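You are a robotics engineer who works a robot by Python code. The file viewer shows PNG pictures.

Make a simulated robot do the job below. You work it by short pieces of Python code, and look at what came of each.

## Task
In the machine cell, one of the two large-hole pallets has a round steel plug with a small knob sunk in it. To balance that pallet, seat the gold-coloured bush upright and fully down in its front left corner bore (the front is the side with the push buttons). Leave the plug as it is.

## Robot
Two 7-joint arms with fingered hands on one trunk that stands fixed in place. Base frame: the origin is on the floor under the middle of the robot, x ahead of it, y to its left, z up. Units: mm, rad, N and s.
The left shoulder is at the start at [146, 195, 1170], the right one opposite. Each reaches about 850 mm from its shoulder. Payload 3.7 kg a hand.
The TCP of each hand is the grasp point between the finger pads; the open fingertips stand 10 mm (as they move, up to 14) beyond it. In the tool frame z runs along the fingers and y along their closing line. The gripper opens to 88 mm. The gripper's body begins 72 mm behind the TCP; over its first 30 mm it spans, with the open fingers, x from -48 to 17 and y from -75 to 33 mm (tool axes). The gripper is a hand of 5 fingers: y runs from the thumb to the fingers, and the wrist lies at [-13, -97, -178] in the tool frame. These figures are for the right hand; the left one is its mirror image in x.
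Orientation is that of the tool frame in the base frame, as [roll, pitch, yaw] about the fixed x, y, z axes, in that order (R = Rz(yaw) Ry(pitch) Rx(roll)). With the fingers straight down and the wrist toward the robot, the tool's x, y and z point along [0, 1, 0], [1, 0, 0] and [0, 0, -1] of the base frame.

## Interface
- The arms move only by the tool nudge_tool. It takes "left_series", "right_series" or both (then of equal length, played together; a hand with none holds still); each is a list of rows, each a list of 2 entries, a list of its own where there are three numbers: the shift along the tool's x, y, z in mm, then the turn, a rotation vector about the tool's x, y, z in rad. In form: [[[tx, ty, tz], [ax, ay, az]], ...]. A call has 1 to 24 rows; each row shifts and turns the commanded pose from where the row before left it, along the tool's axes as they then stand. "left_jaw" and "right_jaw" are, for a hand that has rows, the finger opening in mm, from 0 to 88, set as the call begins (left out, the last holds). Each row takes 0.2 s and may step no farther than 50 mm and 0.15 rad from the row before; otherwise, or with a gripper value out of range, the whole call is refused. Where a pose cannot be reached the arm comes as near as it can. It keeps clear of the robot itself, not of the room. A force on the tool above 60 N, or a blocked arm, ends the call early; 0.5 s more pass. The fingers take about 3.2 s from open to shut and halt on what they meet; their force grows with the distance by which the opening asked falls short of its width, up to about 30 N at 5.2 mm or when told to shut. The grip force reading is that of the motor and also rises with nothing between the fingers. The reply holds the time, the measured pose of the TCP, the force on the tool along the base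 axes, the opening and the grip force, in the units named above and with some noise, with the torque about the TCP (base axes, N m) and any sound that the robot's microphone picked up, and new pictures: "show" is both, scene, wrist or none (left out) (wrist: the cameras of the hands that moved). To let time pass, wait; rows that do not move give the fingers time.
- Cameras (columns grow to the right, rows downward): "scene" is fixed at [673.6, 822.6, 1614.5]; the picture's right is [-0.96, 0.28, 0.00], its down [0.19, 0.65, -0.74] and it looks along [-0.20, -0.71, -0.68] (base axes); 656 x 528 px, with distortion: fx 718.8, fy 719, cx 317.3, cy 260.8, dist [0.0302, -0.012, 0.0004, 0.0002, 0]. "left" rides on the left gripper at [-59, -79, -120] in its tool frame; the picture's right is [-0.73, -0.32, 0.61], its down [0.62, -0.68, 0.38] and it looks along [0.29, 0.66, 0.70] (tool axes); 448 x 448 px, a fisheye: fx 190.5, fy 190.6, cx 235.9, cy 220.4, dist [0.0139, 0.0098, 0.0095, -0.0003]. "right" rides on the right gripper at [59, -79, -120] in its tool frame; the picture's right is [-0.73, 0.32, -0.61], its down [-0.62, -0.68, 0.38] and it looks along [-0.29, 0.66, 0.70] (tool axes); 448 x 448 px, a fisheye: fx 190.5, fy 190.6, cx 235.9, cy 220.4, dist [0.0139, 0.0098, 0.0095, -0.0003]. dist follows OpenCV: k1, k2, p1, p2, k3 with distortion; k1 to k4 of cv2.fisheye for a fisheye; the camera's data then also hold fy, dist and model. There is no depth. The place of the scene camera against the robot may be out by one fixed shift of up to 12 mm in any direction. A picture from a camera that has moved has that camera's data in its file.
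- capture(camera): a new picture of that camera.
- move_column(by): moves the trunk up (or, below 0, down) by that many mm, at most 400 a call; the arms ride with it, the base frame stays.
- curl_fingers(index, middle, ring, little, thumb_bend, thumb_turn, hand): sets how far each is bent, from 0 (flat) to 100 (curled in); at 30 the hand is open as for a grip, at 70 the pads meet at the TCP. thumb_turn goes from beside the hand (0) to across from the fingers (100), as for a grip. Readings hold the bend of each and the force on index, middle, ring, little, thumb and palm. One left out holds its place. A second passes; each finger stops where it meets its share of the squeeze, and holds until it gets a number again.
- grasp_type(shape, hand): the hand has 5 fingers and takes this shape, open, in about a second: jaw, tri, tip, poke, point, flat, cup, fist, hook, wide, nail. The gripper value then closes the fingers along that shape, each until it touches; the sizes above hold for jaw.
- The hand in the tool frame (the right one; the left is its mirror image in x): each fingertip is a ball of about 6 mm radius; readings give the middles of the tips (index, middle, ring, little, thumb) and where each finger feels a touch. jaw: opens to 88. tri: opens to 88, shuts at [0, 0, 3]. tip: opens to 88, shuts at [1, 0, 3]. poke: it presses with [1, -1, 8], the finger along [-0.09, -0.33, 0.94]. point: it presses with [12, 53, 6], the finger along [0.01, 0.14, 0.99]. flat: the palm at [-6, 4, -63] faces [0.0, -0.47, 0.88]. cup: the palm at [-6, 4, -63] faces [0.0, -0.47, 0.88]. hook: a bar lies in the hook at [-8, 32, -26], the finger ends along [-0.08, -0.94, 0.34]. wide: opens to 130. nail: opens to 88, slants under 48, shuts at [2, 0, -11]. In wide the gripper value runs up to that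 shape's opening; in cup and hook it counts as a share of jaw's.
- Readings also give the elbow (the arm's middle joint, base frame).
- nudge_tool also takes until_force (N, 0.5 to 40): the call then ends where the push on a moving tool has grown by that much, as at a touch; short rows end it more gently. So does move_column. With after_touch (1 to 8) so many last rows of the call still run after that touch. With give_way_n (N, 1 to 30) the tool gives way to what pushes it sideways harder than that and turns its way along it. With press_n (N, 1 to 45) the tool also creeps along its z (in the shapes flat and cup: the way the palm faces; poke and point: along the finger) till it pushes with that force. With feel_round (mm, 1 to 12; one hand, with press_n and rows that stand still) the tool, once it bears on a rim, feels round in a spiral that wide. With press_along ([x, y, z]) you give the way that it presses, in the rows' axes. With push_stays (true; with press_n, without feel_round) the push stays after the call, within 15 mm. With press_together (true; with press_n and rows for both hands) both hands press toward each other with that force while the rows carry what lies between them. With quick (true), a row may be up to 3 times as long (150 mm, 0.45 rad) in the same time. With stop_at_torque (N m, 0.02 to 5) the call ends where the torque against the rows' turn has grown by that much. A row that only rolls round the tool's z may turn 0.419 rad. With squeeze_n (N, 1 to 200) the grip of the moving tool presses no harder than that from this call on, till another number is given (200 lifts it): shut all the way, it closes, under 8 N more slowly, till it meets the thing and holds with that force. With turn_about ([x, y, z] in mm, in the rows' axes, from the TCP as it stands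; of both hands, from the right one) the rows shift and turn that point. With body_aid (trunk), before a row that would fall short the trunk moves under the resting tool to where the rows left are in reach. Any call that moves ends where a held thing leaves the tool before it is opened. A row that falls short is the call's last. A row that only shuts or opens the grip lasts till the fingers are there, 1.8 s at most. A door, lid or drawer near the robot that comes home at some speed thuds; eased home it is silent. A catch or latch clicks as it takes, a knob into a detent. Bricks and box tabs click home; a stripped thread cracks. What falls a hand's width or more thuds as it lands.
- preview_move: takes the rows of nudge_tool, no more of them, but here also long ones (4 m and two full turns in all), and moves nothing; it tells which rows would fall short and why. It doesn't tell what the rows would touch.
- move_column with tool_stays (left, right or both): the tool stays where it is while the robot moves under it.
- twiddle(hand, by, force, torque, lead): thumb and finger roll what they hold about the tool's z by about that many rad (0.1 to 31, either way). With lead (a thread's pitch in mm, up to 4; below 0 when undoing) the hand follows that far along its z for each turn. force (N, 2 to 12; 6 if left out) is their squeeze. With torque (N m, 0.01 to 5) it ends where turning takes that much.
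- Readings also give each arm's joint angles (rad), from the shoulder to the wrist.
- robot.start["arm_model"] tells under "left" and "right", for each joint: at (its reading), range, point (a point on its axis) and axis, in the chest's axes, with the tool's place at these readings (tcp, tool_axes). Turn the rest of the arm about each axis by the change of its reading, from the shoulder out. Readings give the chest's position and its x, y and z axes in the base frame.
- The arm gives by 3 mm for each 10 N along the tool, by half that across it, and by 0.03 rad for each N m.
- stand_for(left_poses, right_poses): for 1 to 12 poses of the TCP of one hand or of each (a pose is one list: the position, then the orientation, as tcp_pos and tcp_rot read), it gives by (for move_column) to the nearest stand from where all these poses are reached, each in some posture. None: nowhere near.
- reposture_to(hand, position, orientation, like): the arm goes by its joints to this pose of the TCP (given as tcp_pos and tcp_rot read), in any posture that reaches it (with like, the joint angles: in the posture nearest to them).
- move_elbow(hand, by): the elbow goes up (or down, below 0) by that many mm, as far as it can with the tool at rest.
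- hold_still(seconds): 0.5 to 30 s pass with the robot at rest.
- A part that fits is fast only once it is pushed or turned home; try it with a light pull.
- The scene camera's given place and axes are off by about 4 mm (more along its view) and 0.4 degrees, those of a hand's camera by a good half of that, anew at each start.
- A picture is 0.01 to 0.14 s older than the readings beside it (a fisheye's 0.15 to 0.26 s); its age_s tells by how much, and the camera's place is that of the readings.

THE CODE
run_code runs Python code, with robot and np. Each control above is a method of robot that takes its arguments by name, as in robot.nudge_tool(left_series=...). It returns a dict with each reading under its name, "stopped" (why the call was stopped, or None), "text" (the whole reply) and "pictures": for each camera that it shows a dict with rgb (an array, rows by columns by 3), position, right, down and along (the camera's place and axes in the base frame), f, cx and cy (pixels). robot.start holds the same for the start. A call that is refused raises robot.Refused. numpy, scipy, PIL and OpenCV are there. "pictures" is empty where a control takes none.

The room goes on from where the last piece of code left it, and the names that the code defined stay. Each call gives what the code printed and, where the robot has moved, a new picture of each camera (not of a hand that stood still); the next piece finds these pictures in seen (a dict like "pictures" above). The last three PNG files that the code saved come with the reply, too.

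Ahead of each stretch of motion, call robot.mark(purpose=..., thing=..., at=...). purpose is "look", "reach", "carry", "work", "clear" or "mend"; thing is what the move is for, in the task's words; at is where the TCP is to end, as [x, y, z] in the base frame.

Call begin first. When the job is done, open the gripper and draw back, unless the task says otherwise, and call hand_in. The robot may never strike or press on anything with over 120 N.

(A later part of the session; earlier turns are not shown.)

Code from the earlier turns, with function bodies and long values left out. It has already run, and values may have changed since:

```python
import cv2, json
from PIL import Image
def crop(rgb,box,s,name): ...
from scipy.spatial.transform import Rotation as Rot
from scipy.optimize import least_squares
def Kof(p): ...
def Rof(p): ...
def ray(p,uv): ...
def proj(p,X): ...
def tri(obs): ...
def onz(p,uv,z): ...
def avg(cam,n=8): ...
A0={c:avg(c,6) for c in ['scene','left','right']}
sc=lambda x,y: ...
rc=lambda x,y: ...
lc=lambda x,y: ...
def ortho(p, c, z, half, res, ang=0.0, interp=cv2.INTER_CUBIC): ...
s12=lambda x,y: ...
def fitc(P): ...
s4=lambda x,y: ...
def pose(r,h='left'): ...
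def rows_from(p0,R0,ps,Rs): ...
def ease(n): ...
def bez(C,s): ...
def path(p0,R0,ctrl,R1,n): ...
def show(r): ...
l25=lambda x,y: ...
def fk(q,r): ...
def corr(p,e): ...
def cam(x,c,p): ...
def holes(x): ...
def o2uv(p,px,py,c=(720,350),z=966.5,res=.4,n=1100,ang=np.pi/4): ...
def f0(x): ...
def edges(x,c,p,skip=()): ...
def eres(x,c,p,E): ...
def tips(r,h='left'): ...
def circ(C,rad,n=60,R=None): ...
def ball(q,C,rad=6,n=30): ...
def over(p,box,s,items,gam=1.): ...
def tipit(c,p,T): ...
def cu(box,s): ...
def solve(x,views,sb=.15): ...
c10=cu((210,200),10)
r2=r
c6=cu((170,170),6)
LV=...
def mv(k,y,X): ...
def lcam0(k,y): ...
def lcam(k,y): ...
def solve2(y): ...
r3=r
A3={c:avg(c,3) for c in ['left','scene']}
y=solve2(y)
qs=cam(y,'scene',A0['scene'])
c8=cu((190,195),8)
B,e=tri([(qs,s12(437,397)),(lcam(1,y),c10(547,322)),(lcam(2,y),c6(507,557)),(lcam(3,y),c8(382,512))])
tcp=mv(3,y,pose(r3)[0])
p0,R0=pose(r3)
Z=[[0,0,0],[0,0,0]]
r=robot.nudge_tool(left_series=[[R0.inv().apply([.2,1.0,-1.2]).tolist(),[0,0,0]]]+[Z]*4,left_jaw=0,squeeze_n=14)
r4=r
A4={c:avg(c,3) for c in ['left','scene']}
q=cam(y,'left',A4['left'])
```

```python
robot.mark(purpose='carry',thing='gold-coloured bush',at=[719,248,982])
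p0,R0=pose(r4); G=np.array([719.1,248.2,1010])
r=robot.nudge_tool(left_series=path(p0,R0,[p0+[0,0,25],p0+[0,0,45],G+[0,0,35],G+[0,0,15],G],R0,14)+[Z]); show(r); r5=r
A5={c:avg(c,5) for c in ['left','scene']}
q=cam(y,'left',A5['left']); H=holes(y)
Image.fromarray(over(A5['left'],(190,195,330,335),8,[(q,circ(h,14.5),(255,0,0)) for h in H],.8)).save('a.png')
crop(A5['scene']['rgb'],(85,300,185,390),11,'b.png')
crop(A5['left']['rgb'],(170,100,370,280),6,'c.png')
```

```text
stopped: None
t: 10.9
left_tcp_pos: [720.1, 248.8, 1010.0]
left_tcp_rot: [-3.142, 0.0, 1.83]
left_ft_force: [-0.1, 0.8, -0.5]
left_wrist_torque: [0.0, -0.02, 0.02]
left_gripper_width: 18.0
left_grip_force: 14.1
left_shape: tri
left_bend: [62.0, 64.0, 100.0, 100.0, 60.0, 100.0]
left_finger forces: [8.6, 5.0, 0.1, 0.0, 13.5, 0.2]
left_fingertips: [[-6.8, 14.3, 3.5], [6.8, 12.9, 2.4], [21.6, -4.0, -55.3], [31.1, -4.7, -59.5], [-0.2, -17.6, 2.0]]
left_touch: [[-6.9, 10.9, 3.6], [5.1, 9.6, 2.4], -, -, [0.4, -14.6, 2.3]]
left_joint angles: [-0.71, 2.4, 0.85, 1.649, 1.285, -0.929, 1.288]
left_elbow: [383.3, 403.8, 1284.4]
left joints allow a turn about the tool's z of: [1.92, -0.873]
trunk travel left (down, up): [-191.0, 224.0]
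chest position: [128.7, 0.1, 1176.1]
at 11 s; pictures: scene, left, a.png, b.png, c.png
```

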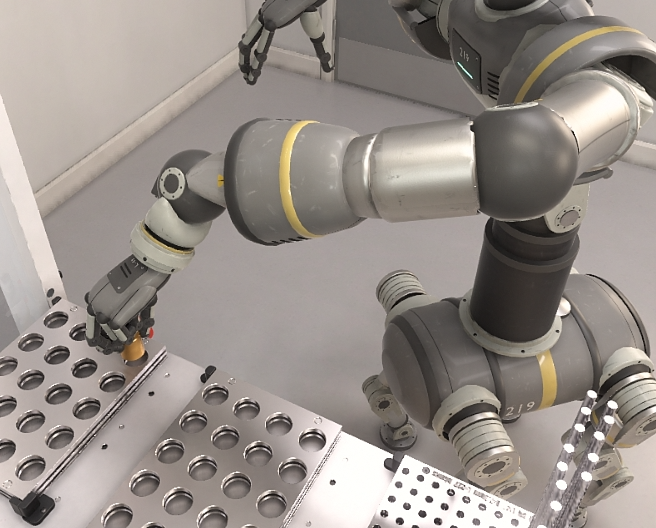

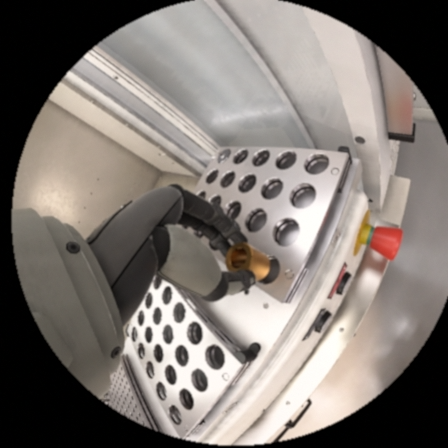

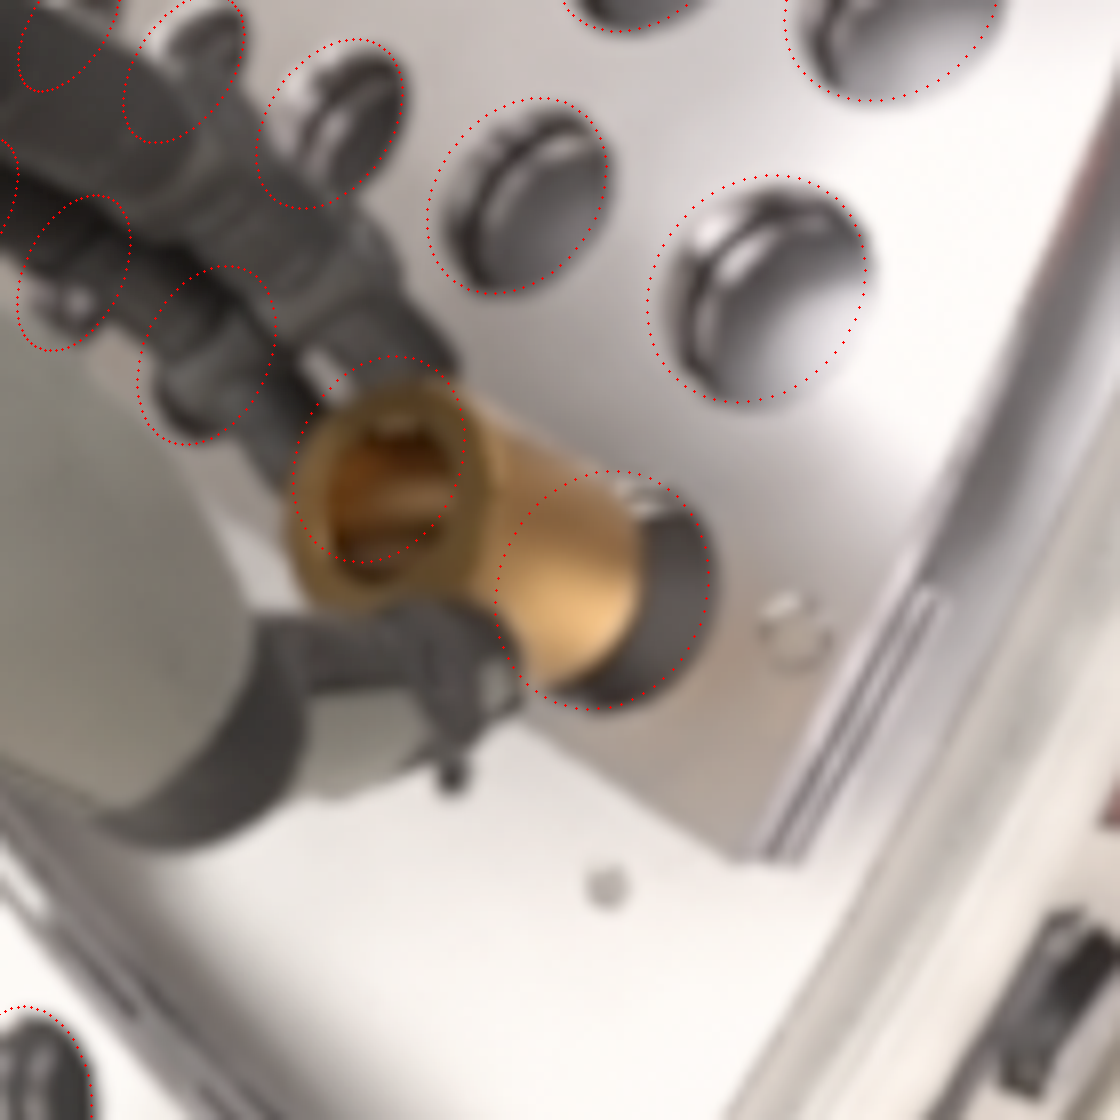

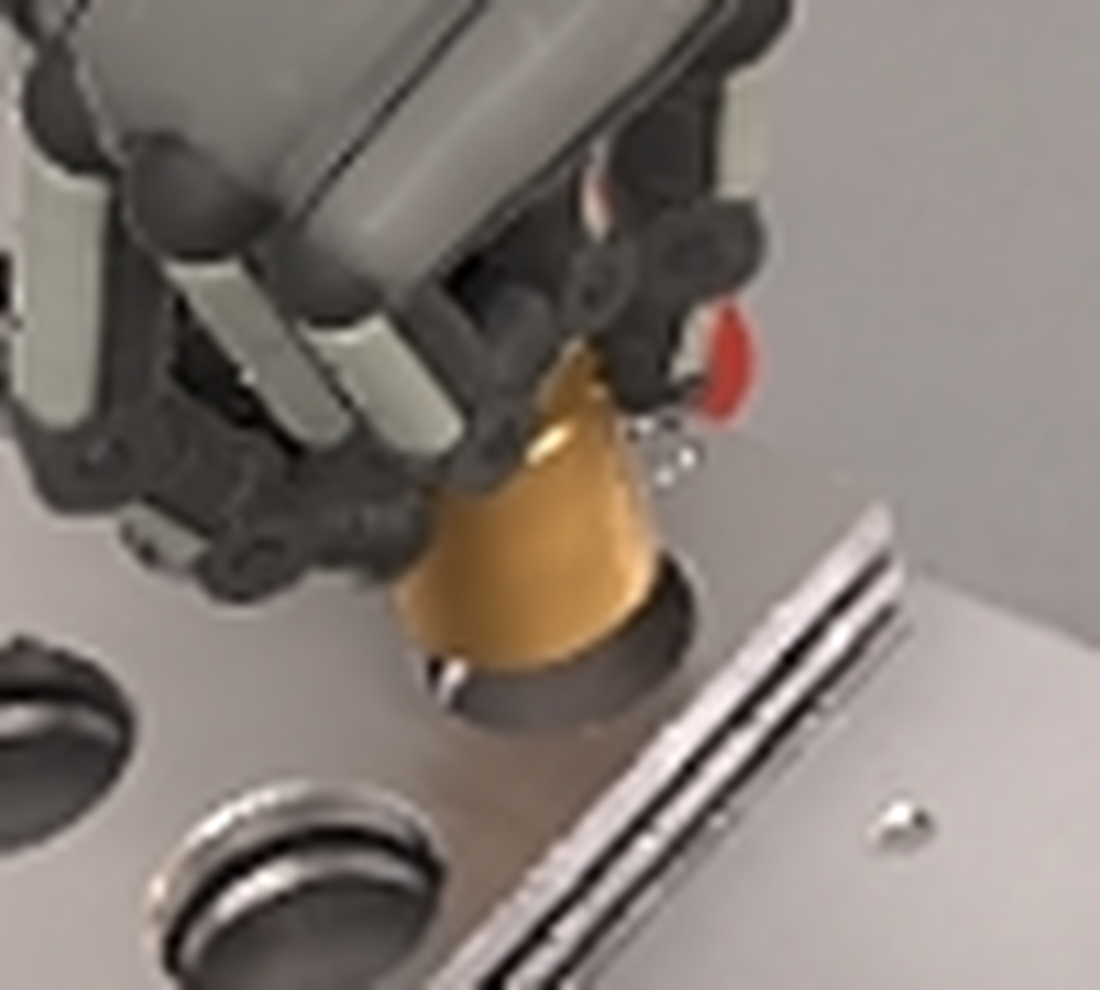

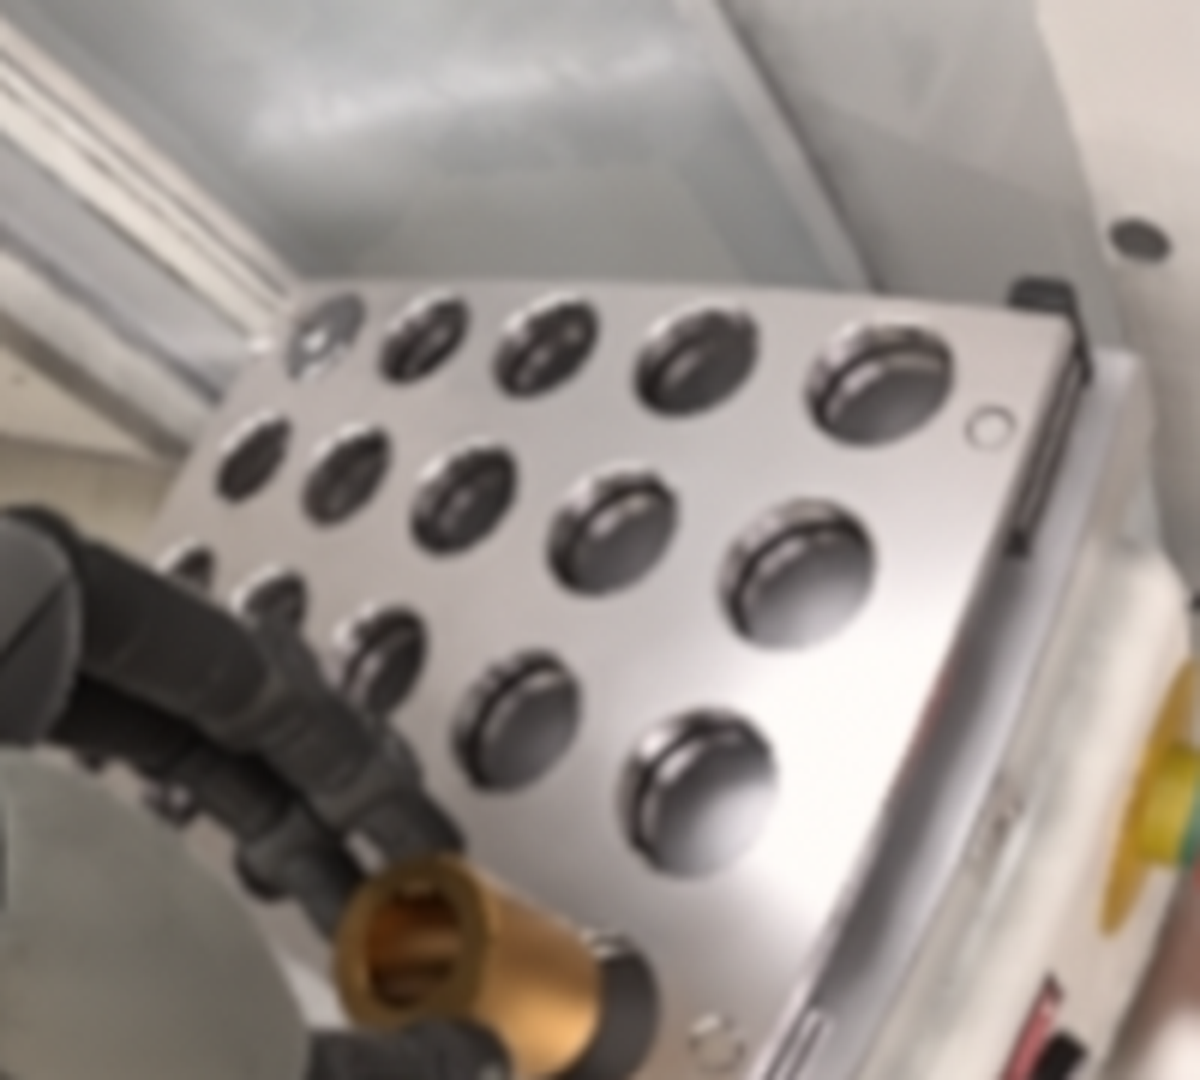

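```python
LV.append(dict(r=r5,L=A5['left'],Sc=A5['scene'],skip=(24,28,32,36,33,37,29,19,15,18),s=.7))
y=solve2(y); y=solve2(y); H=holes(y)
qs=cam(y,'scene',A5['scene']); q5=lcam(4,y); q3=lcam(3,y); c11=cu((85,300),11)
B,e=tri([(qs,s12(437,397)),(lcam(1,y),c10(547,322)),(lcam(2,y),c6(507,557)),(lcam(3,y),c8(382,512))]); print('top',B,e)
HB=B[2]-y[0]; print('height',HB,'target',H[20])
def cyl(b,n=60):
    R=Rot.from_rotvec([b[3],b[4],0]); T=np.array(b[:3]); return circ(T,13.3,n,R),circ(T+R.apply([0,0,-HB]),13.3,n,R),circ(T,7.7,n,R)
def cit(q,b): return [(q,c,(0,255,0)) for c in cyl(b)]
b0=np.r_[B+mv(4,y,pose(r5)[0])-mv(3,y,pose(r3)[0]),0,0]; print(b0)
Image.fromarray(np.vstack([over(A3['left'],(215,236,290,290),12,cit(q3,np.r_[B,0,0]),.8),over(A5['left'],(215,236,290,290),12,cit(q5,b0)+[(q5,circ(H[20],14.5),(255,0,0))],.8)])).save('a.png')
Image.fromarray(over(A5['scene'],(110,322,160,372),20,cit(qs,b0)+[(qs,circ(H[20],14.5),(255,0,0))],.8)).save('b.png')
```

```text
[(412, -0.52, 0.2), (390, -0.5, 0.19), (316, -0.48, 0.26), (300, -0.5, 0.26), (313, -0.51, 0.22)]
[973.004  40.634  14.777 553.845 410.719   0.785 718.382 246.295   0.785] [-0.335 -0.493 -0.29 ]
[[ 3.247 -3.966  2.054 -0.     0.005  0.003]
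 [ 0.355 -2.19   1.672 -0.004  0.007  0.   ]
 [-1.123 -0.652 -3.918  0.005 -0.001 -0.002]]
[[ 0.284 -0.303  0.071 -0.001 -0.002  0.002]
 [-0.31  -0.015 -0.637 -0.001  0.005 -0.005]
 [ 0.207  0.408  0.263 -0.003 -0.     0.   ]
 [ 0.16  -0.931 -1.085 -0.001  0.001  0.   ]
 [ 0.771  0.293  0.938  0.002  0.002  0.003]]
[(412, -0.53, 0.2), (390, -0.5, 0.19), (316, -0.48, 0.26), (300, -0.51, 0.26), (313, -0.51, 0.22)]
[972.998  40.634  14.781 553.838 410.711   0.785 718.377 246.285   0.786] [-0.335 -0.5   -0.292]
[[ 3.226 -3.954  2.057 -0.     0.005  0.003]
 [ 0.353 -2.198  1.661 -0.004  0.007  0.   ]
 [-1.123 -0.654 -3.913  0.005 -0.001 -0.002]]
[[ 0.286 -0.301  0.079 -0.001 -0.002  0.002]
 [-0.299 -0.02  -0.626 -0.001  0.005 -0.005]
 [ 0.2    0.406  0.254 -0.003 -0.     0.   ]
 [ 0.157 -0.931 -1.096 -0.001  0.001  0.   ]
 [ 0.767  0.298  0.94   0.002  0.002  0.003]]
top [ 661.028  431.614 1002.63 ] [0.4827918063617326, 0.060012908614723665, 0.5737726082748777, 0.15473129495178953]
height 29.632479157738317 target [718.377 246.285 972.998]
[ 721.438  250.343 1013.967    0.       0.   ]
at 11 s; pictures: a.png, b.png
```

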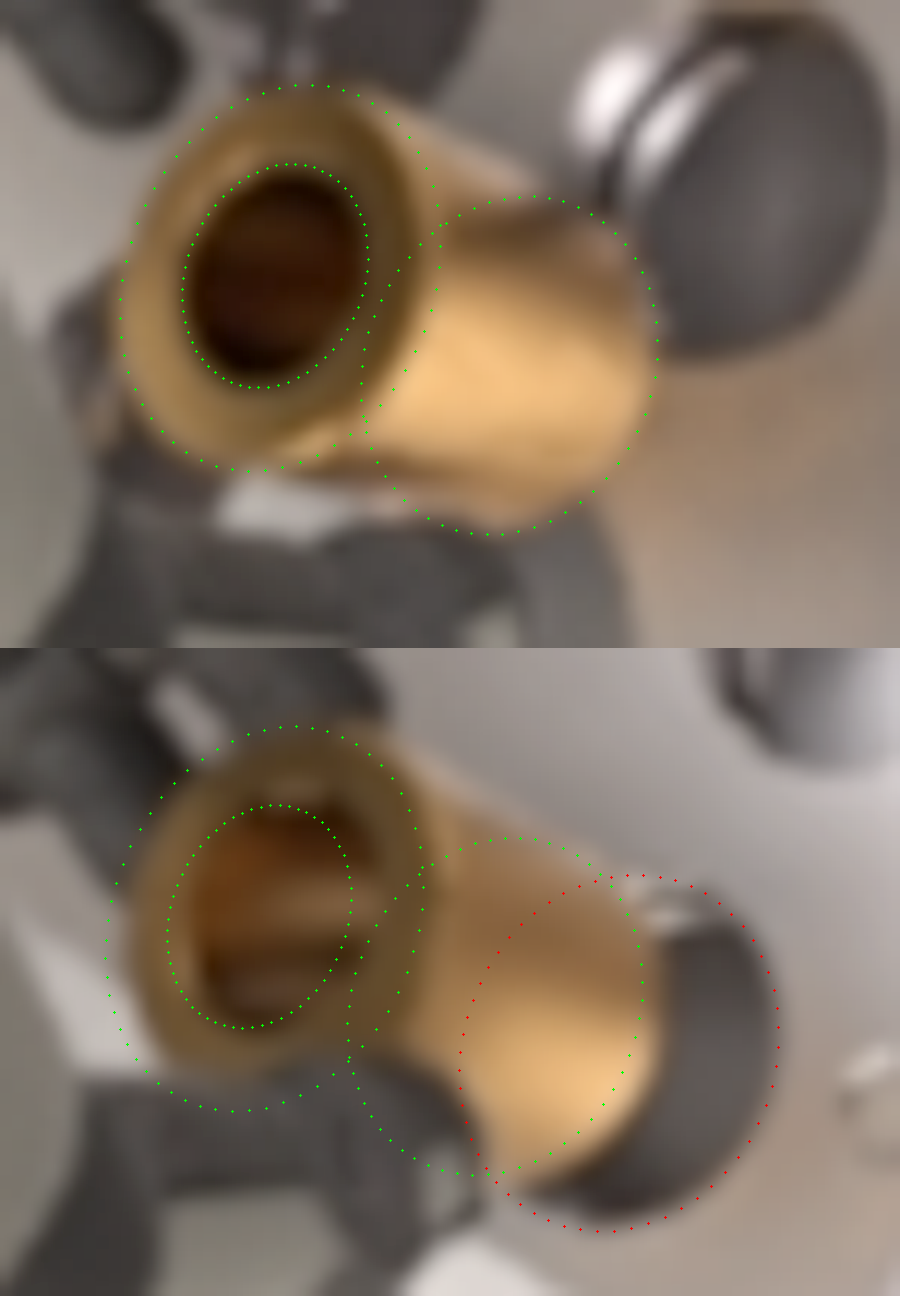

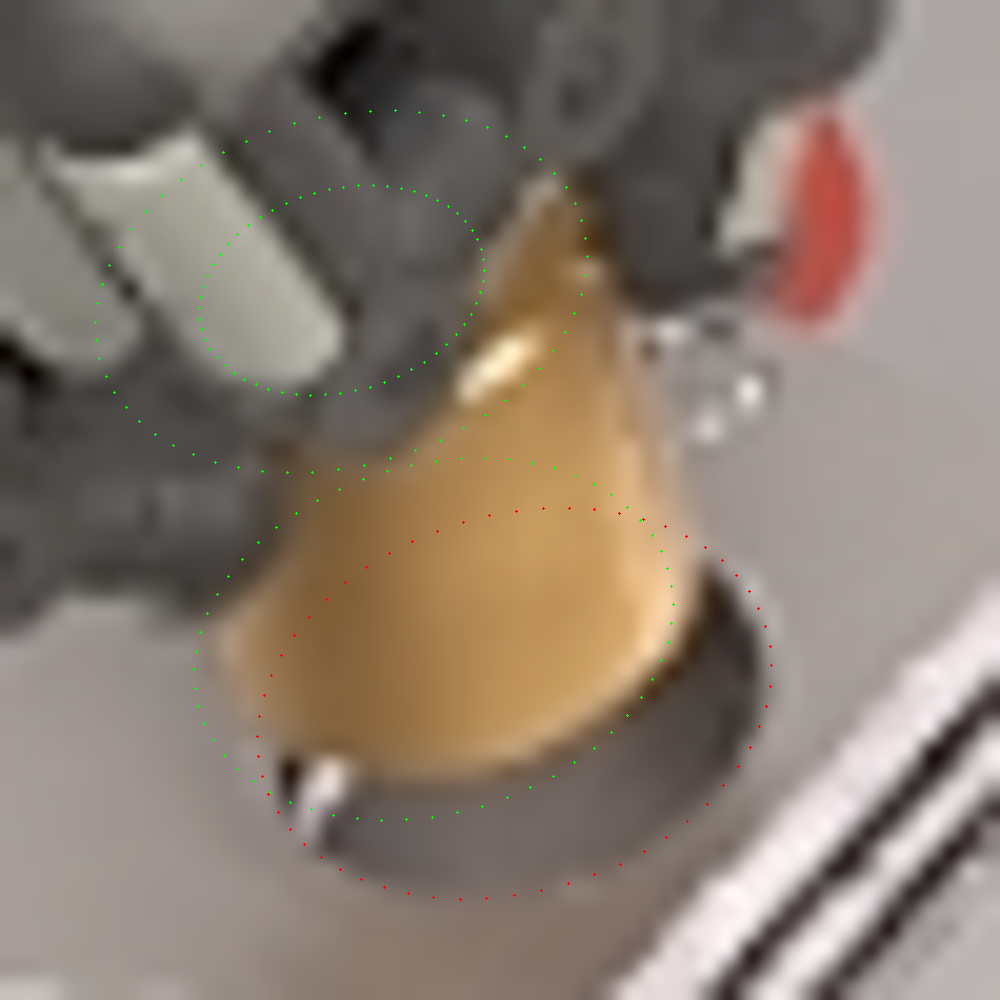

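```python
ca=lambda a,b:cu((215,236),12)(a,b-648); cs=cu((110,322),20)
obs=[(q5,0,[ca(*p) for p in [(129,960),(150,860),(215,775),(290,732),(345,725),(152,1045),(200,1085)]],.5),
(q5,1,[ca(*p) for p in [(660,960),(658,1040),(633,1100),(588,1148),(538,1180),(638,905)]],.4),
(qs,1,[cs(*p) for p in [(697,570),(688,630),(640,690),(560,743),(480,776),(400,783),(330,768),(250,718),(212,650)]],.3),
(qs,0,[cs(*p) for p in [(602,230),(505,372)]],.5)]
def sd(P,uv):
    return np.array([cv2.pointPolygonTest(P.astype(np.float32).reshape(-1,1,2),(float(u[0]),float(u[1])),True) for u in uv])
def fb(b,up=False):
    C=cyl(b,120); o=[sd(proj(q,C[i]),uv)/s for q,i,uv,s in obs]
    o.append((proj(q5,b[:3])[0]-ca(282,913))/.4)
    for q,uv in ((q5,[ca(430,757),ca(520,815)]),(qs,[cs(628,330),cs(665,440)])):
        o.append(sd(cv2.convexHull(proj(q,np.vstack(C[:2])).astype(np.float32)),uv)/.6)
    o.append(b[3:]/(.002 if up else .1))
    return np.concatenate(o)
def nj(f,b,h):
    return np.array([(f(b+np.eye(len(b))[i]*h[i])-f(b-np.eye(len(b))[i]*h[i]))/2/h[i] for i in range(len(b))]).T
for up in (True,False):
    f=lambda b:fb(b,up)
    o=least_squares(f,b0,jac=lambda b:nj(f,b,[.05]*3+[.002]*2)); b=o.x
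    print(b,o.cost,np.sqrt(np.diag(np.linalg.inv(o.jac.T@o.jac))),'bottom-bore',cyl(b)[1].mean(0)-H[20],'top-bore',b[:3]-H[20])
Image.fromarray(over(A5['left'],(215,236,290,290),12,cit(q5,b)+[(q5,circ(H[20],14.5),(255,0,0))],.8)).save('a.png')
Image.fromarray(over(A5['scene'],(110,322,160,372),16,cit(qs,b)+[(qs,circ(H[20],14.5),(255,0,0))],.8)).save('b.png')
```

```text
[ 720.239  248.169 1014.273    0.001    0.001] 13.867908677899381 [0.117 0.122 0.165 0.002 0.002] bottom-bore [ 1.825  1.913 11.643] top-bore [ 1.862  1.884 41.275]
[ 720.502  247.715 1014.33     0.034    0.021] 6.457735220997074 [0.233 0.261 0.17  0.014 0.01 ] bottom-bore [ 1.509  2.43  11.723] top-bore [ 2.125  1.43  41.332]
at 11 s; pictures: a.png, b.png
```

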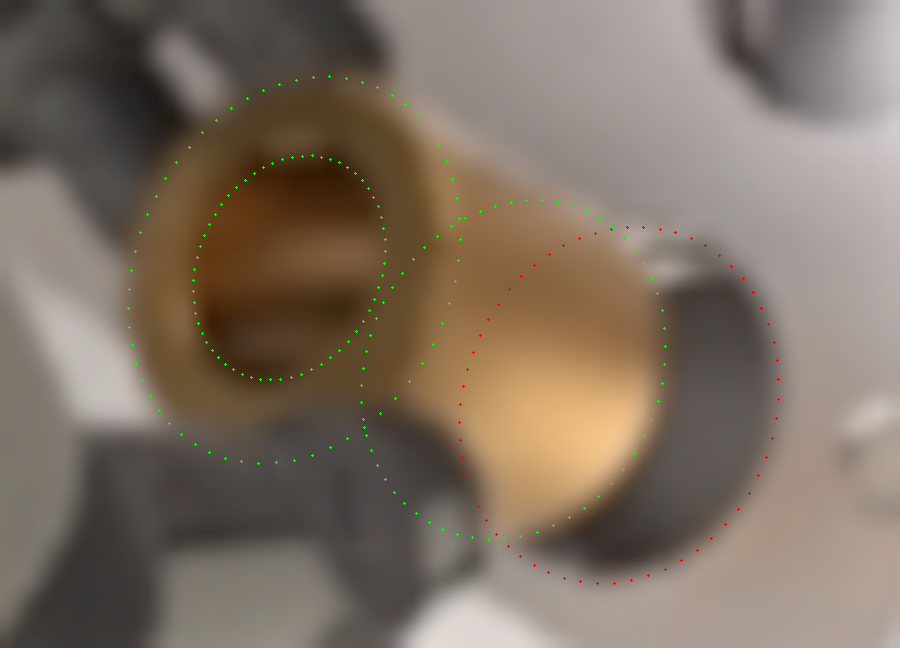

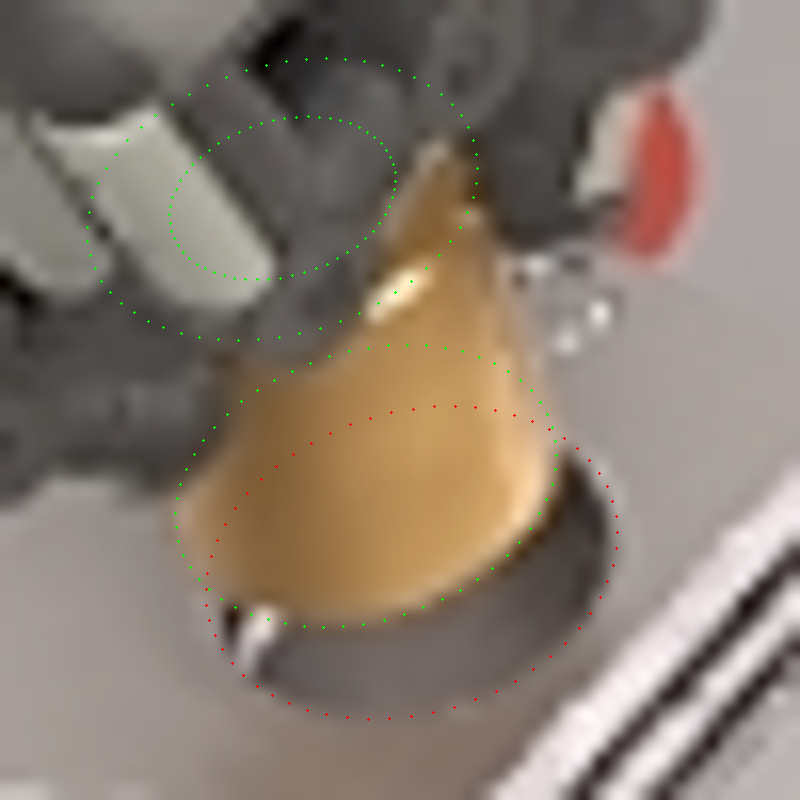

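```python
p0,R0=pose(r5)
def st(d,R=None): return [(R0 if R is None else R).inv().apply(d).tolist(),[0,0,0]]
rows=[st([-1.1,-1.4,-3]),st([-.5,-.7,-4])]+[st([0,0,-1.8])]*9+[st([0,0,-1.1])]*9
r=robot.nudge_tool(left_series=rows,until_force=3.5); show(r); r6=r
A6={c:avg(c,4) for c in ['left','scene']}
q=cam(y,'left',A6['left'])
Image.fromarray(over(A6['left'],(190,215,300,315),9,[(q,circ(H[20],14.5),(255,0,0))],.8)).save('a.png')
Image.fromarray(over(A6['scene'],(100,322,165,382),14,[(qs,circ(H[20],14.5),(255,0,0))],.8)).save('b.png')
```

```text
stopped: stopped in row 18 (left hand): the force on the tool changed by as much as was asked; the commanded pose now lies on the row's line, as far along as the tool got
t: 15.1
left_tcp_pos: [718.8, 246.0, 981.8]
left_tcp_rot: [-3.142, 0.0, 1.828]
left_ft_force: [-0.2, 0.1, 0.7]
left_wrist_torque: [0.01, -0.01, -0.02]
left_gripper_width: 18.1
left_grip_force: 13.9
left_shape: tri
left_bend: [62.0, 64.0, 100.0, 100.0, 60.0, 100.0]
left_finger forces: [9.7, 5.1, 0.0, 0.0, 13.7, 0.0]
left_fingertips: [[-6.8, 14.2, 3.1], [6.8, 12.9, 2.4], [21.6, -4.0, -55.3], [31.1, -4.7, -59.5], [1.8, -17.8, 1.5]]
left_touch: [[-6.9, 11.5, 4.3], [5.4, 9.3, 3.1], -, -, [0.0, -13.6, 2.4]]
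left_joint angles: [-0.757, 2.41, 0.829, 1.66, 1.22, -0.894, 1.356]
left_elbow: [389.0, 405.4, 1275.5]
left joints allow a turn about the tool's z of: [1.92, -0.873]
trunk travel left (down, up): [-191.0, 225.0]
chest position: [128.6, 0.1, 1176.1]
stopped in row 18 (left hand): the force on the tool changed by as much as was asked; the commanded pose now lies on the row's line, as far along as the tool got
at 15 s; pictures: scene, left, a.png, b.png
```

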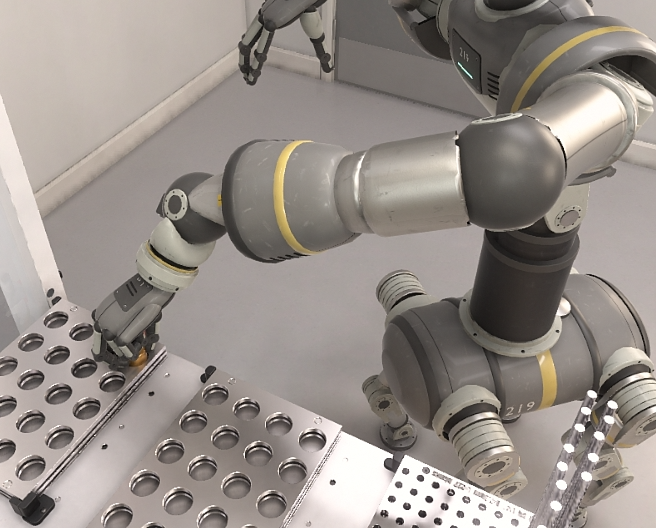

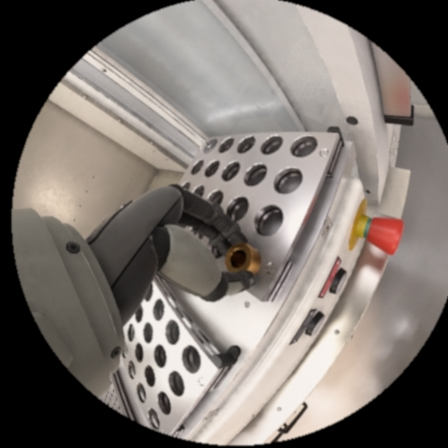

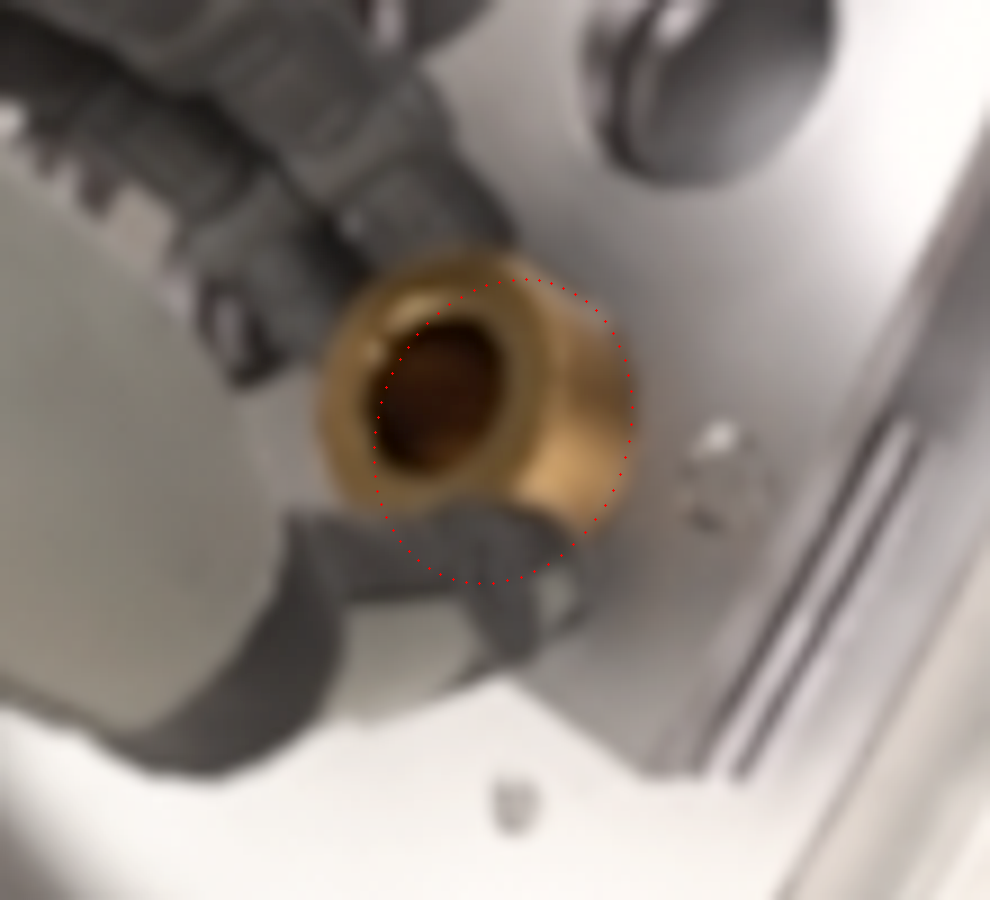

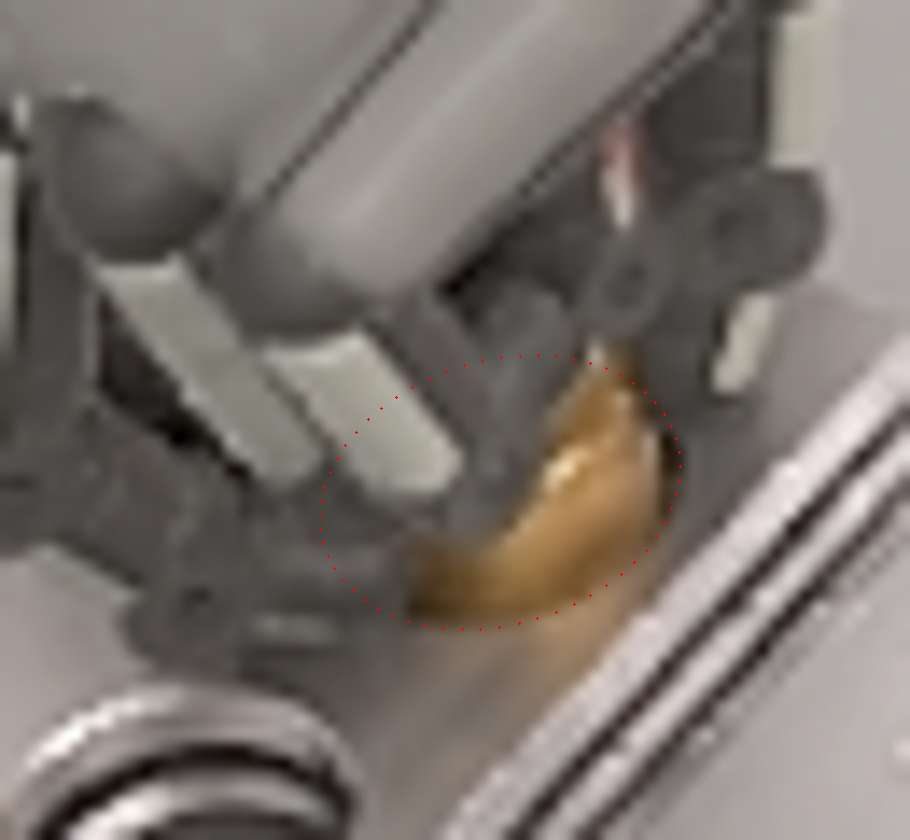

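```python
p0,R0=pose(r6)
robot.mark(purpose='clear',thing='gold-coloured bush',at=[719,246,1016])
rows=[Z,Z,st([0,0,.7]),st([0,0,1.3]),st([0,0,5]),st([0,0,10]),st([0,0,11]),st([0,0,6])]
r=robot.nudge_tool(left_series=rows,left_jaw=48); show(r); r7=r
A7={c:avg(c,6) for c in ['left','scene']}
LV.append(dict(r=r7,L=A7['left'],Sc=A7['scene'],skip=(20,24,28,32,36,33,37,29,19,15,18),s=.7))
y=np.r_[y,y[-6:]]; y=solve2(y); y=solve2(y); H=holes(y); q7=lcam(5,y); qs=cam(y,'scene',A7['scene'])
def hit(q): return [(q,circ(H[20],14.5),(255,0,0)),(q,np.array([H[20]+[0,0,h] for h in range(0,17,2)]),(0,255,0)),(q,circ(H[20]+[0,0,10],13.3),(0,255,0))]
Image.fromarray(over(A7['left'],(230,232,300,302),14,hit(q7),.8)).save('a.png')
Image.fromarray(over(A7['scene'],(100,322,175,382),14,hit(qs),.8)).save('b.png')
```

```text
stopped: None
t: 18.2
left_tcp_pos: [718.4, 246.1, 1015.7]
left_tcp_rot: [-3.142, 0.0, 1.83]
left_ft_force: [0.1, -0.1, -0.3]
left_wrist_torque: [0.02, -0.04, -0.02]
left_gripper_width: 47.0
left_grip_force: 0.0
left_shape: tri
left_bend: [48.0, 49.0, 95.0, 96.0, 50.0, 100.0]
left_finger forces: [0.1, 0.0, 0.1, 0.0, 0.0, 0.0]
left_fingertips: [[-7.0, 28.9, 2.9], [7.0, 30.2, 3.0], [20.0, -6.1, -46.4], [29.7, -7.0, -51.9], [-0.4, -30.6, 2.1]]
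left_joint angles: [-0.695, 2.405, 0.845, 1.656, 1.295, -0.934, 1.292]
left_elbow: [380.9, 402.0, 1286.4]
left joints allow a turn about the tool's z of: [1.92, -0.873]
trunk travel left (down, up): [-191.0, 225.0]
chest position: [128.6, 0.1, 1176.1]
[(412, -0.54, 0.19), (390, -0.52, 0.19), (316, -0.5, 0.27), (300, -0.52, 0.27), (313, -0.53, 0.22), (302, -0.53, 0.2)]
[973.32   40.598  14.767 553.792 410.736   0.785 718.134 246.401   0.785] [-0.334 -0.519 -0.292]
[[ 3.141 -3.865  2.517  0.     0.006  0.003]
 [ 0.424 -2.302  1.71  -0.005  0.006  0.   ]
 [-1.122 -0.711 -3.982  0.005 -0.002 -0.002]]
[[ 0.366 -0.341  0.133 -0.001 -0.002  0.001]
 [-0.37   0.046 -0.43  -0.001  0.004 -0.006]
 [ 0.078  0.441  0.49  -0.003 -0.    -0.   ]
 [ 0.039 -0.881 -0.849 -0.002  0.001 -0.   ]
 [ 0.564  0.485  1.147  0.002  0.001  0.002]
 [ 0.509 -0.465 -0.859  0.002  0.001  0.003]]
[(412, -0.55, 0.2), (390, -0.52, 0.19), (316, -0.5, 0.26), (300, -0.53, 0.26), (313, -0.53, 0.22), (303, -0.54, 0.22)]
[973.307  40.599  14.767 553.795 410.744   0.785 718.128 246.405   0.785] [-0.337 -0.524 -0.292]
[[ 3.063 -3.891  2.469  0.     0.006  0.003]
 [ 0.44  -2.303  1.714 -0.005  0.006  0.   ]
 [-1.127 -0.709 -3.965  0.005 -0.002 -0.002]]
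[[ 0.374 -0.352  0.148 -0.001 -0.002  0.001]
 [-0.374  0.058 -0.449 -0.001  0.004 -0.006]
 [ 0.085  0.453  0.513 -0.003 -0.    -0.   ]
 [ 0.032 -0.883 -0.827 -0.001  0.001 -0.   ]
 [ 0.562  0.472  1.143  0.002  0.001  0.002]
 [ 0.506 -0.465 -0.896  0.002  0.001  0.003]]
at 18 s; pictures: scene, left, a.png, b.png
```

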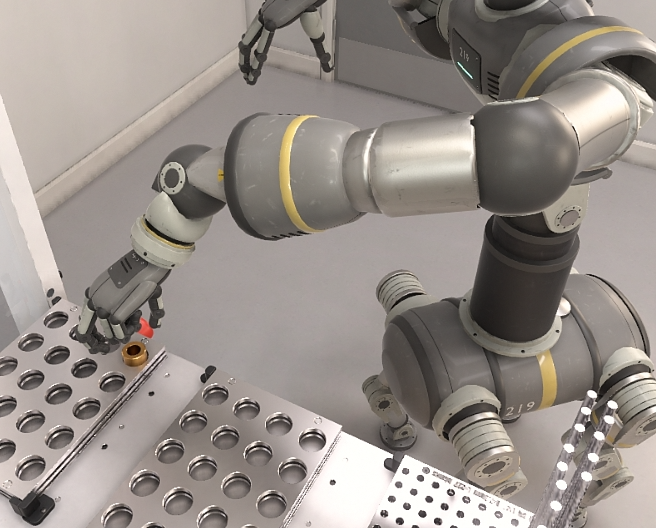

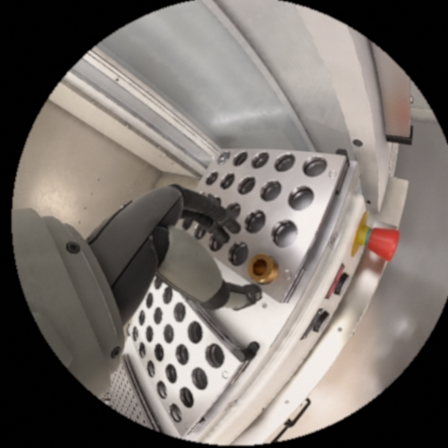

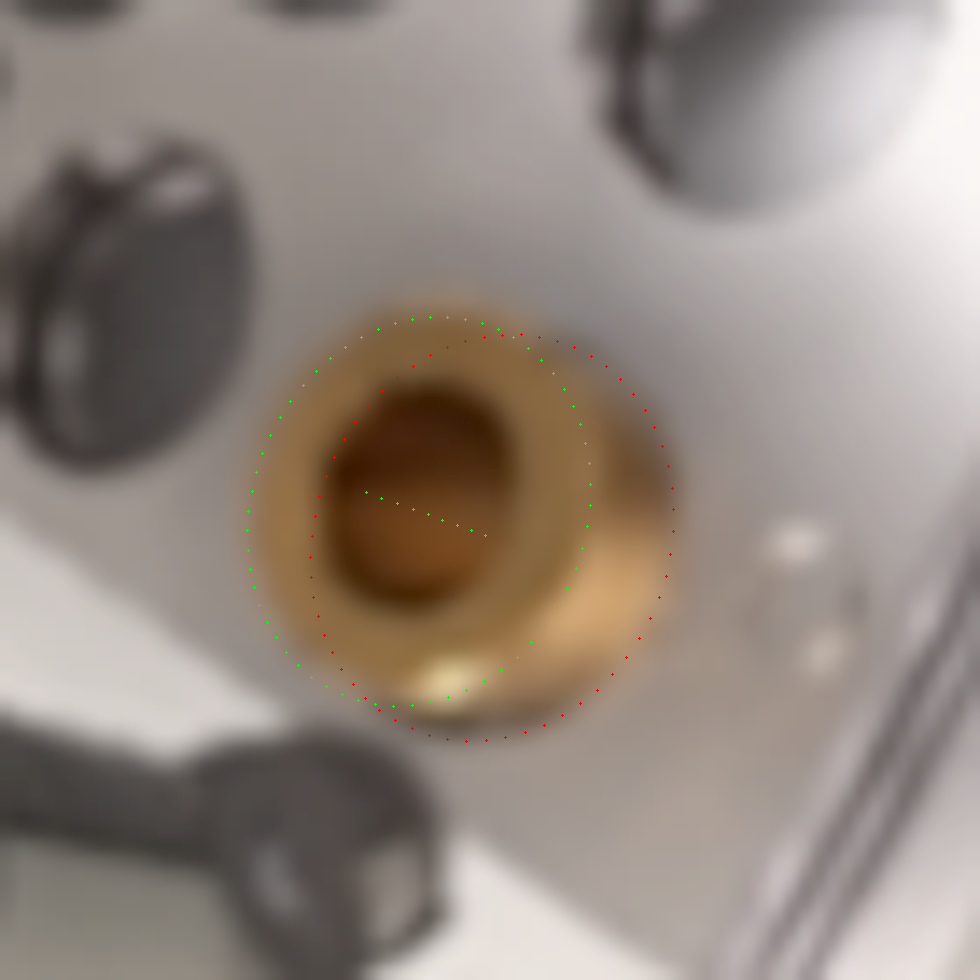

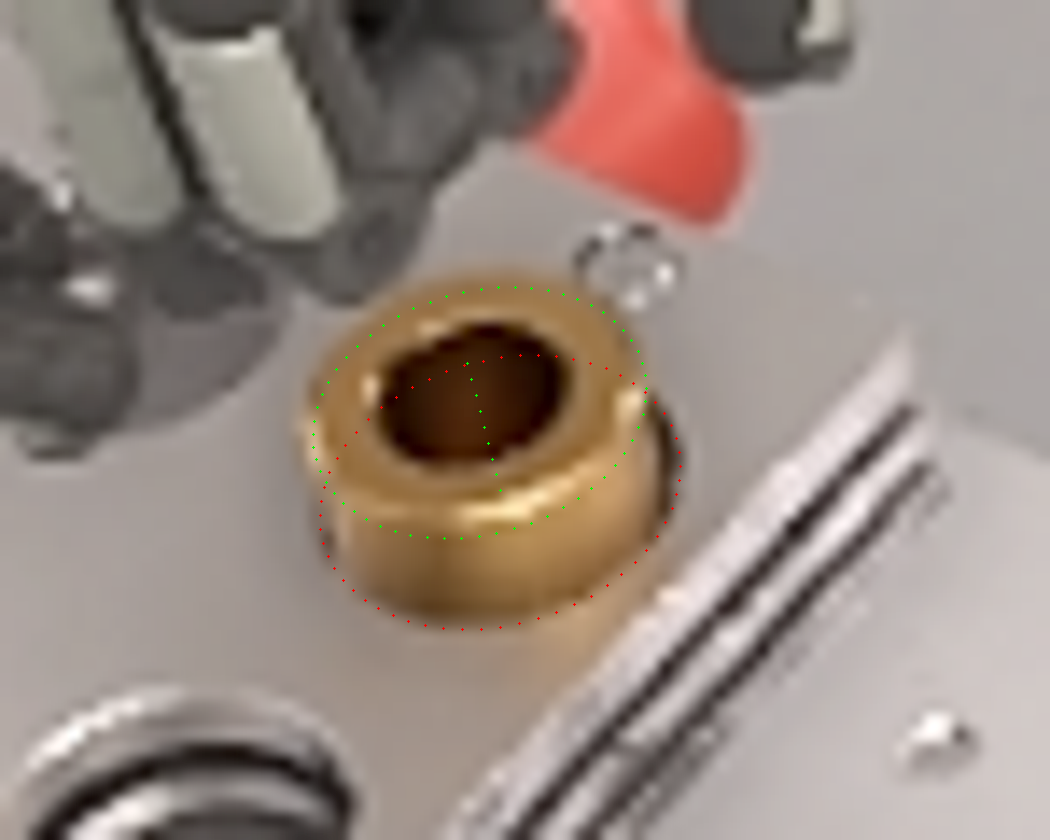

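```python
T7,e=tri([(qs,cu((100,322),14)(473,393)),(q7,cu((230,232),14)(420,498))]); print(T7-H[20],e,'depth',HB-(T7[2]-y[0]))
q2=lcam(2,y); q3=lcam(3,y)
a=y[8]; u=np.array([np.sin(a),-np.cos(a),0]); v=np.array([np.cos(a),np.sin(a),0])
# pallet's left edge, seen from above as an occluding edge
E=onz(lcam(4,y),[c8(560,755),c8(725,855)],y[0]); ue=((E-H[20])@u); print('left edge',ue)
def side(q,ue):
    vv=np.arange(-40,60,.1); zz=np.arange(5,-30,-.1); V,Zz=np.meshgrid(vv,zz)
    X=H[20]+ue*u+V.ravel()[:,None]*v+Zz.ravel()[:,None]*[0,0,1]; uv=proj(q,X).astype(np.float32).reshape(*V.shape,2)
    im=cv2.remap(q['rgb'],uv[...,0],uv[...,1],cv2.INTER_CUBIC)
    for d in range(0,26,5):
        cv2.line(im,(0,50+d*10),(50,50+d*10),(255,0,0),1); cv2.line(im,(450,50+d*10),(480,50+d*10),(255,0,0),1); cv2.putText(im,str(d),(5,48+d*10),0,.5,(255,0,0))
    return im
Image.fromarray(np.vstack([side(q2,ue.mean()),side(q3,ue.mean()),side(cam(y,'scene',A0['scene']),ue.mean())])).save('a.png')
b=np.r_[T7,0,0]
Image.fromarray(np.hstack([over(A7['left'],(240,245,290,295),12,[(q7,cyl(b)[0],(0,255,0)),(q7,circ([*T7[:2],y[0]],13.5),(0,255,255))],.8),over(A7['scene'],(110,330,160,380),12,[(qs,cyl(b)[0],(0,255,0)),(qs,circ([*T7[:2],y[0]],13.5),(0,255,255))],.8)])).save('b.png')
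```

```text
[ 0.223 -1.201 10.944] [0.034807562774848734, 0.04122669354549146] depth 18.688005022015773
left edge [-19.235 -18.347]
at 18 s; pictures: a.png, b.png
```

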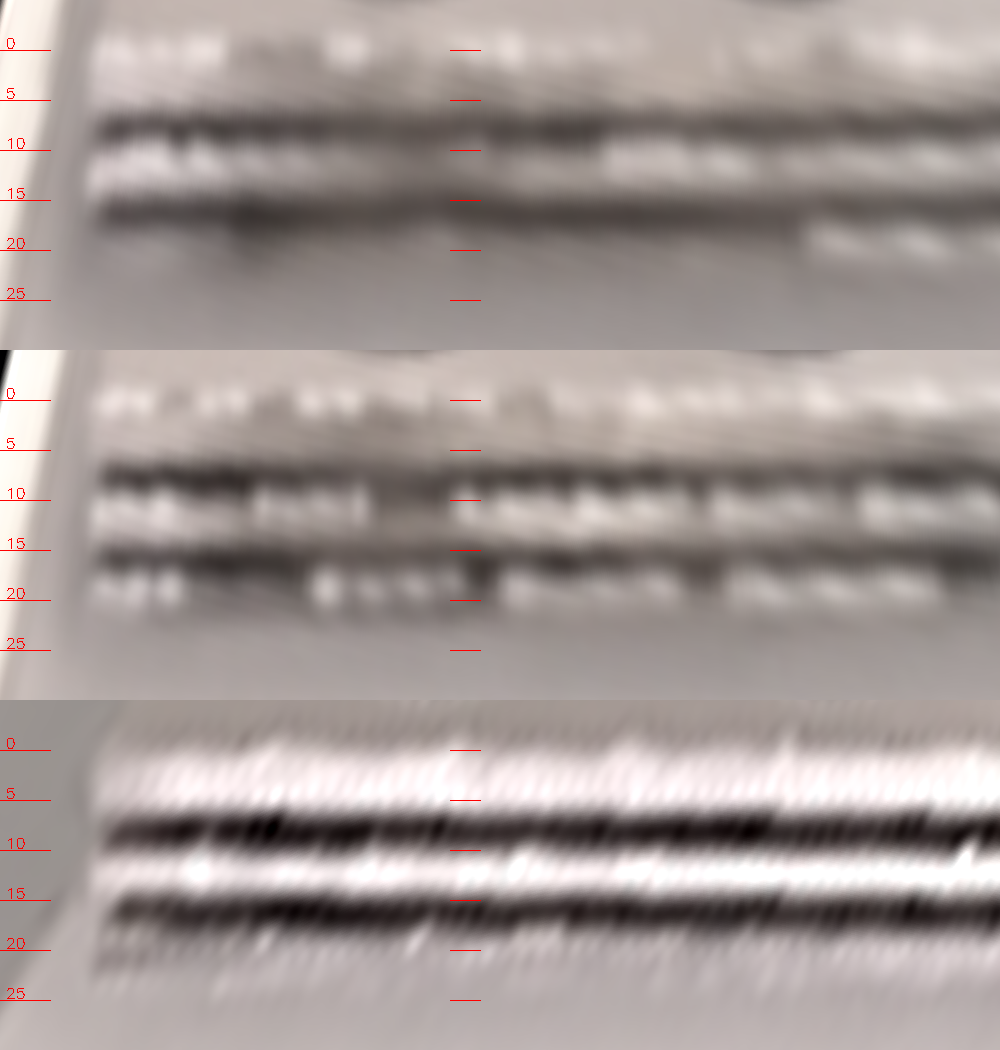

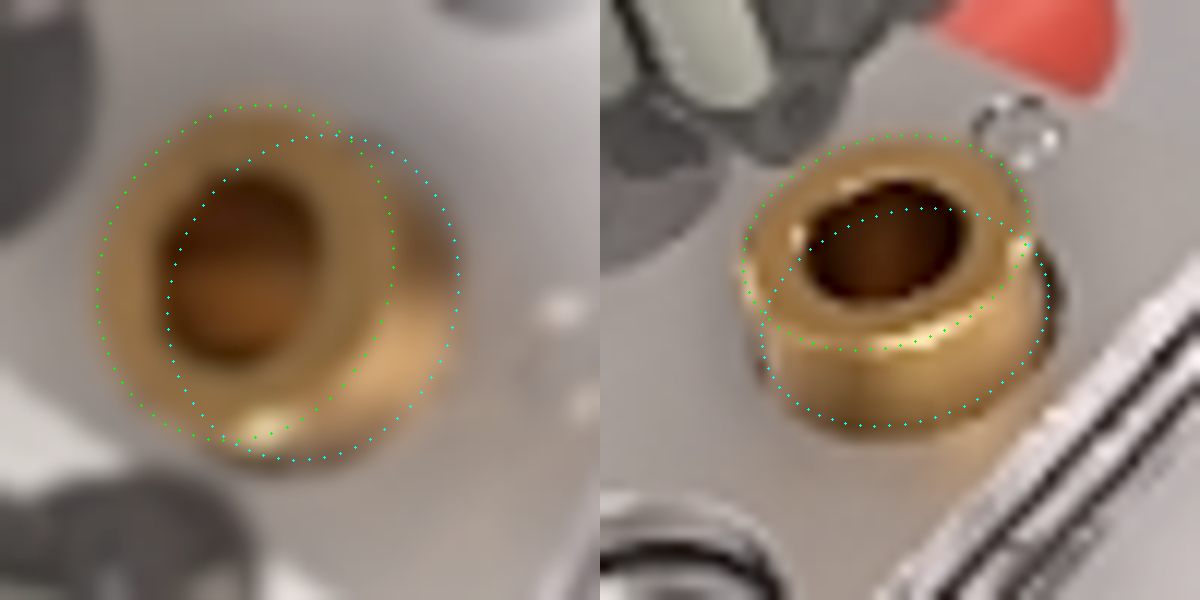

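```python
p0,R0=pose(r7)
robot.mark(purpose='clear',thing='gold-coloured bush',at=[610,255,1120])
r=robot.nudge_tool(left_series=path(p0,R0,[p0+[-10,0,70],(610,255,1120)],R0,8),left_jaw=80); show(r)
A8={c:avg(c,4) for c in ['left','scene']}
d=np.abs(A8['scene']['rgb'].astype(int)-A0['scene']['rgb']).max(2)
Image.fromarray(np.vstack([A8['scene']['rgb'][280:],np.dstack([np.clip(d*3,0,255).astype(np.uint8)[280:]]*3)])).resize((1312,992),Image.LANCZOS).save('a.png')
crop(A8['left']['rgb'],(180,130,340,290),6,'b.png')
```

```text
stopped: None
t: 20.2
left_tcp_pos: [609.8, 257.0, 1120.8]
left_tcp_rot: [-3.142, 0.0, 1.83]
left_ft_force: [0.6, -0.5, -0.3]
left_wrist_torque: [0.01, -0.02, -0.03]
left_gripper_width: 77.1
left_grip_force: 0.2
left_shape: tri
left_bend: [34.0, 34.0, 95.0, 96.0, 36.0, 98.0]
left_finger forces: [0.1, 0.0, 0.0, 0.0, 0.0, 0.1]
left_fingertips: [[-8.4, 45.8, 2.8], [7.3, 45.8, 3.6], [20.0, -6.1, -46.4], [29.7, -7.0, -51.9], [0.1, -46.5, 2.4]]
left_joint angles: [-0.354, 2.168, 0.876, 2.018, 1.407, -1.211, 1.257]
left_elbow: [289.9, 456.1, 1318.3]
left joints allow a turn about the tool's z of: [2.967, -1.571]
trunk travel left (down, up): [-191.0, 225.0]
chest position: [126.3, -0.2, 1177.4]
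at 20 s; pictures: scene, left, a.png, b.png
```

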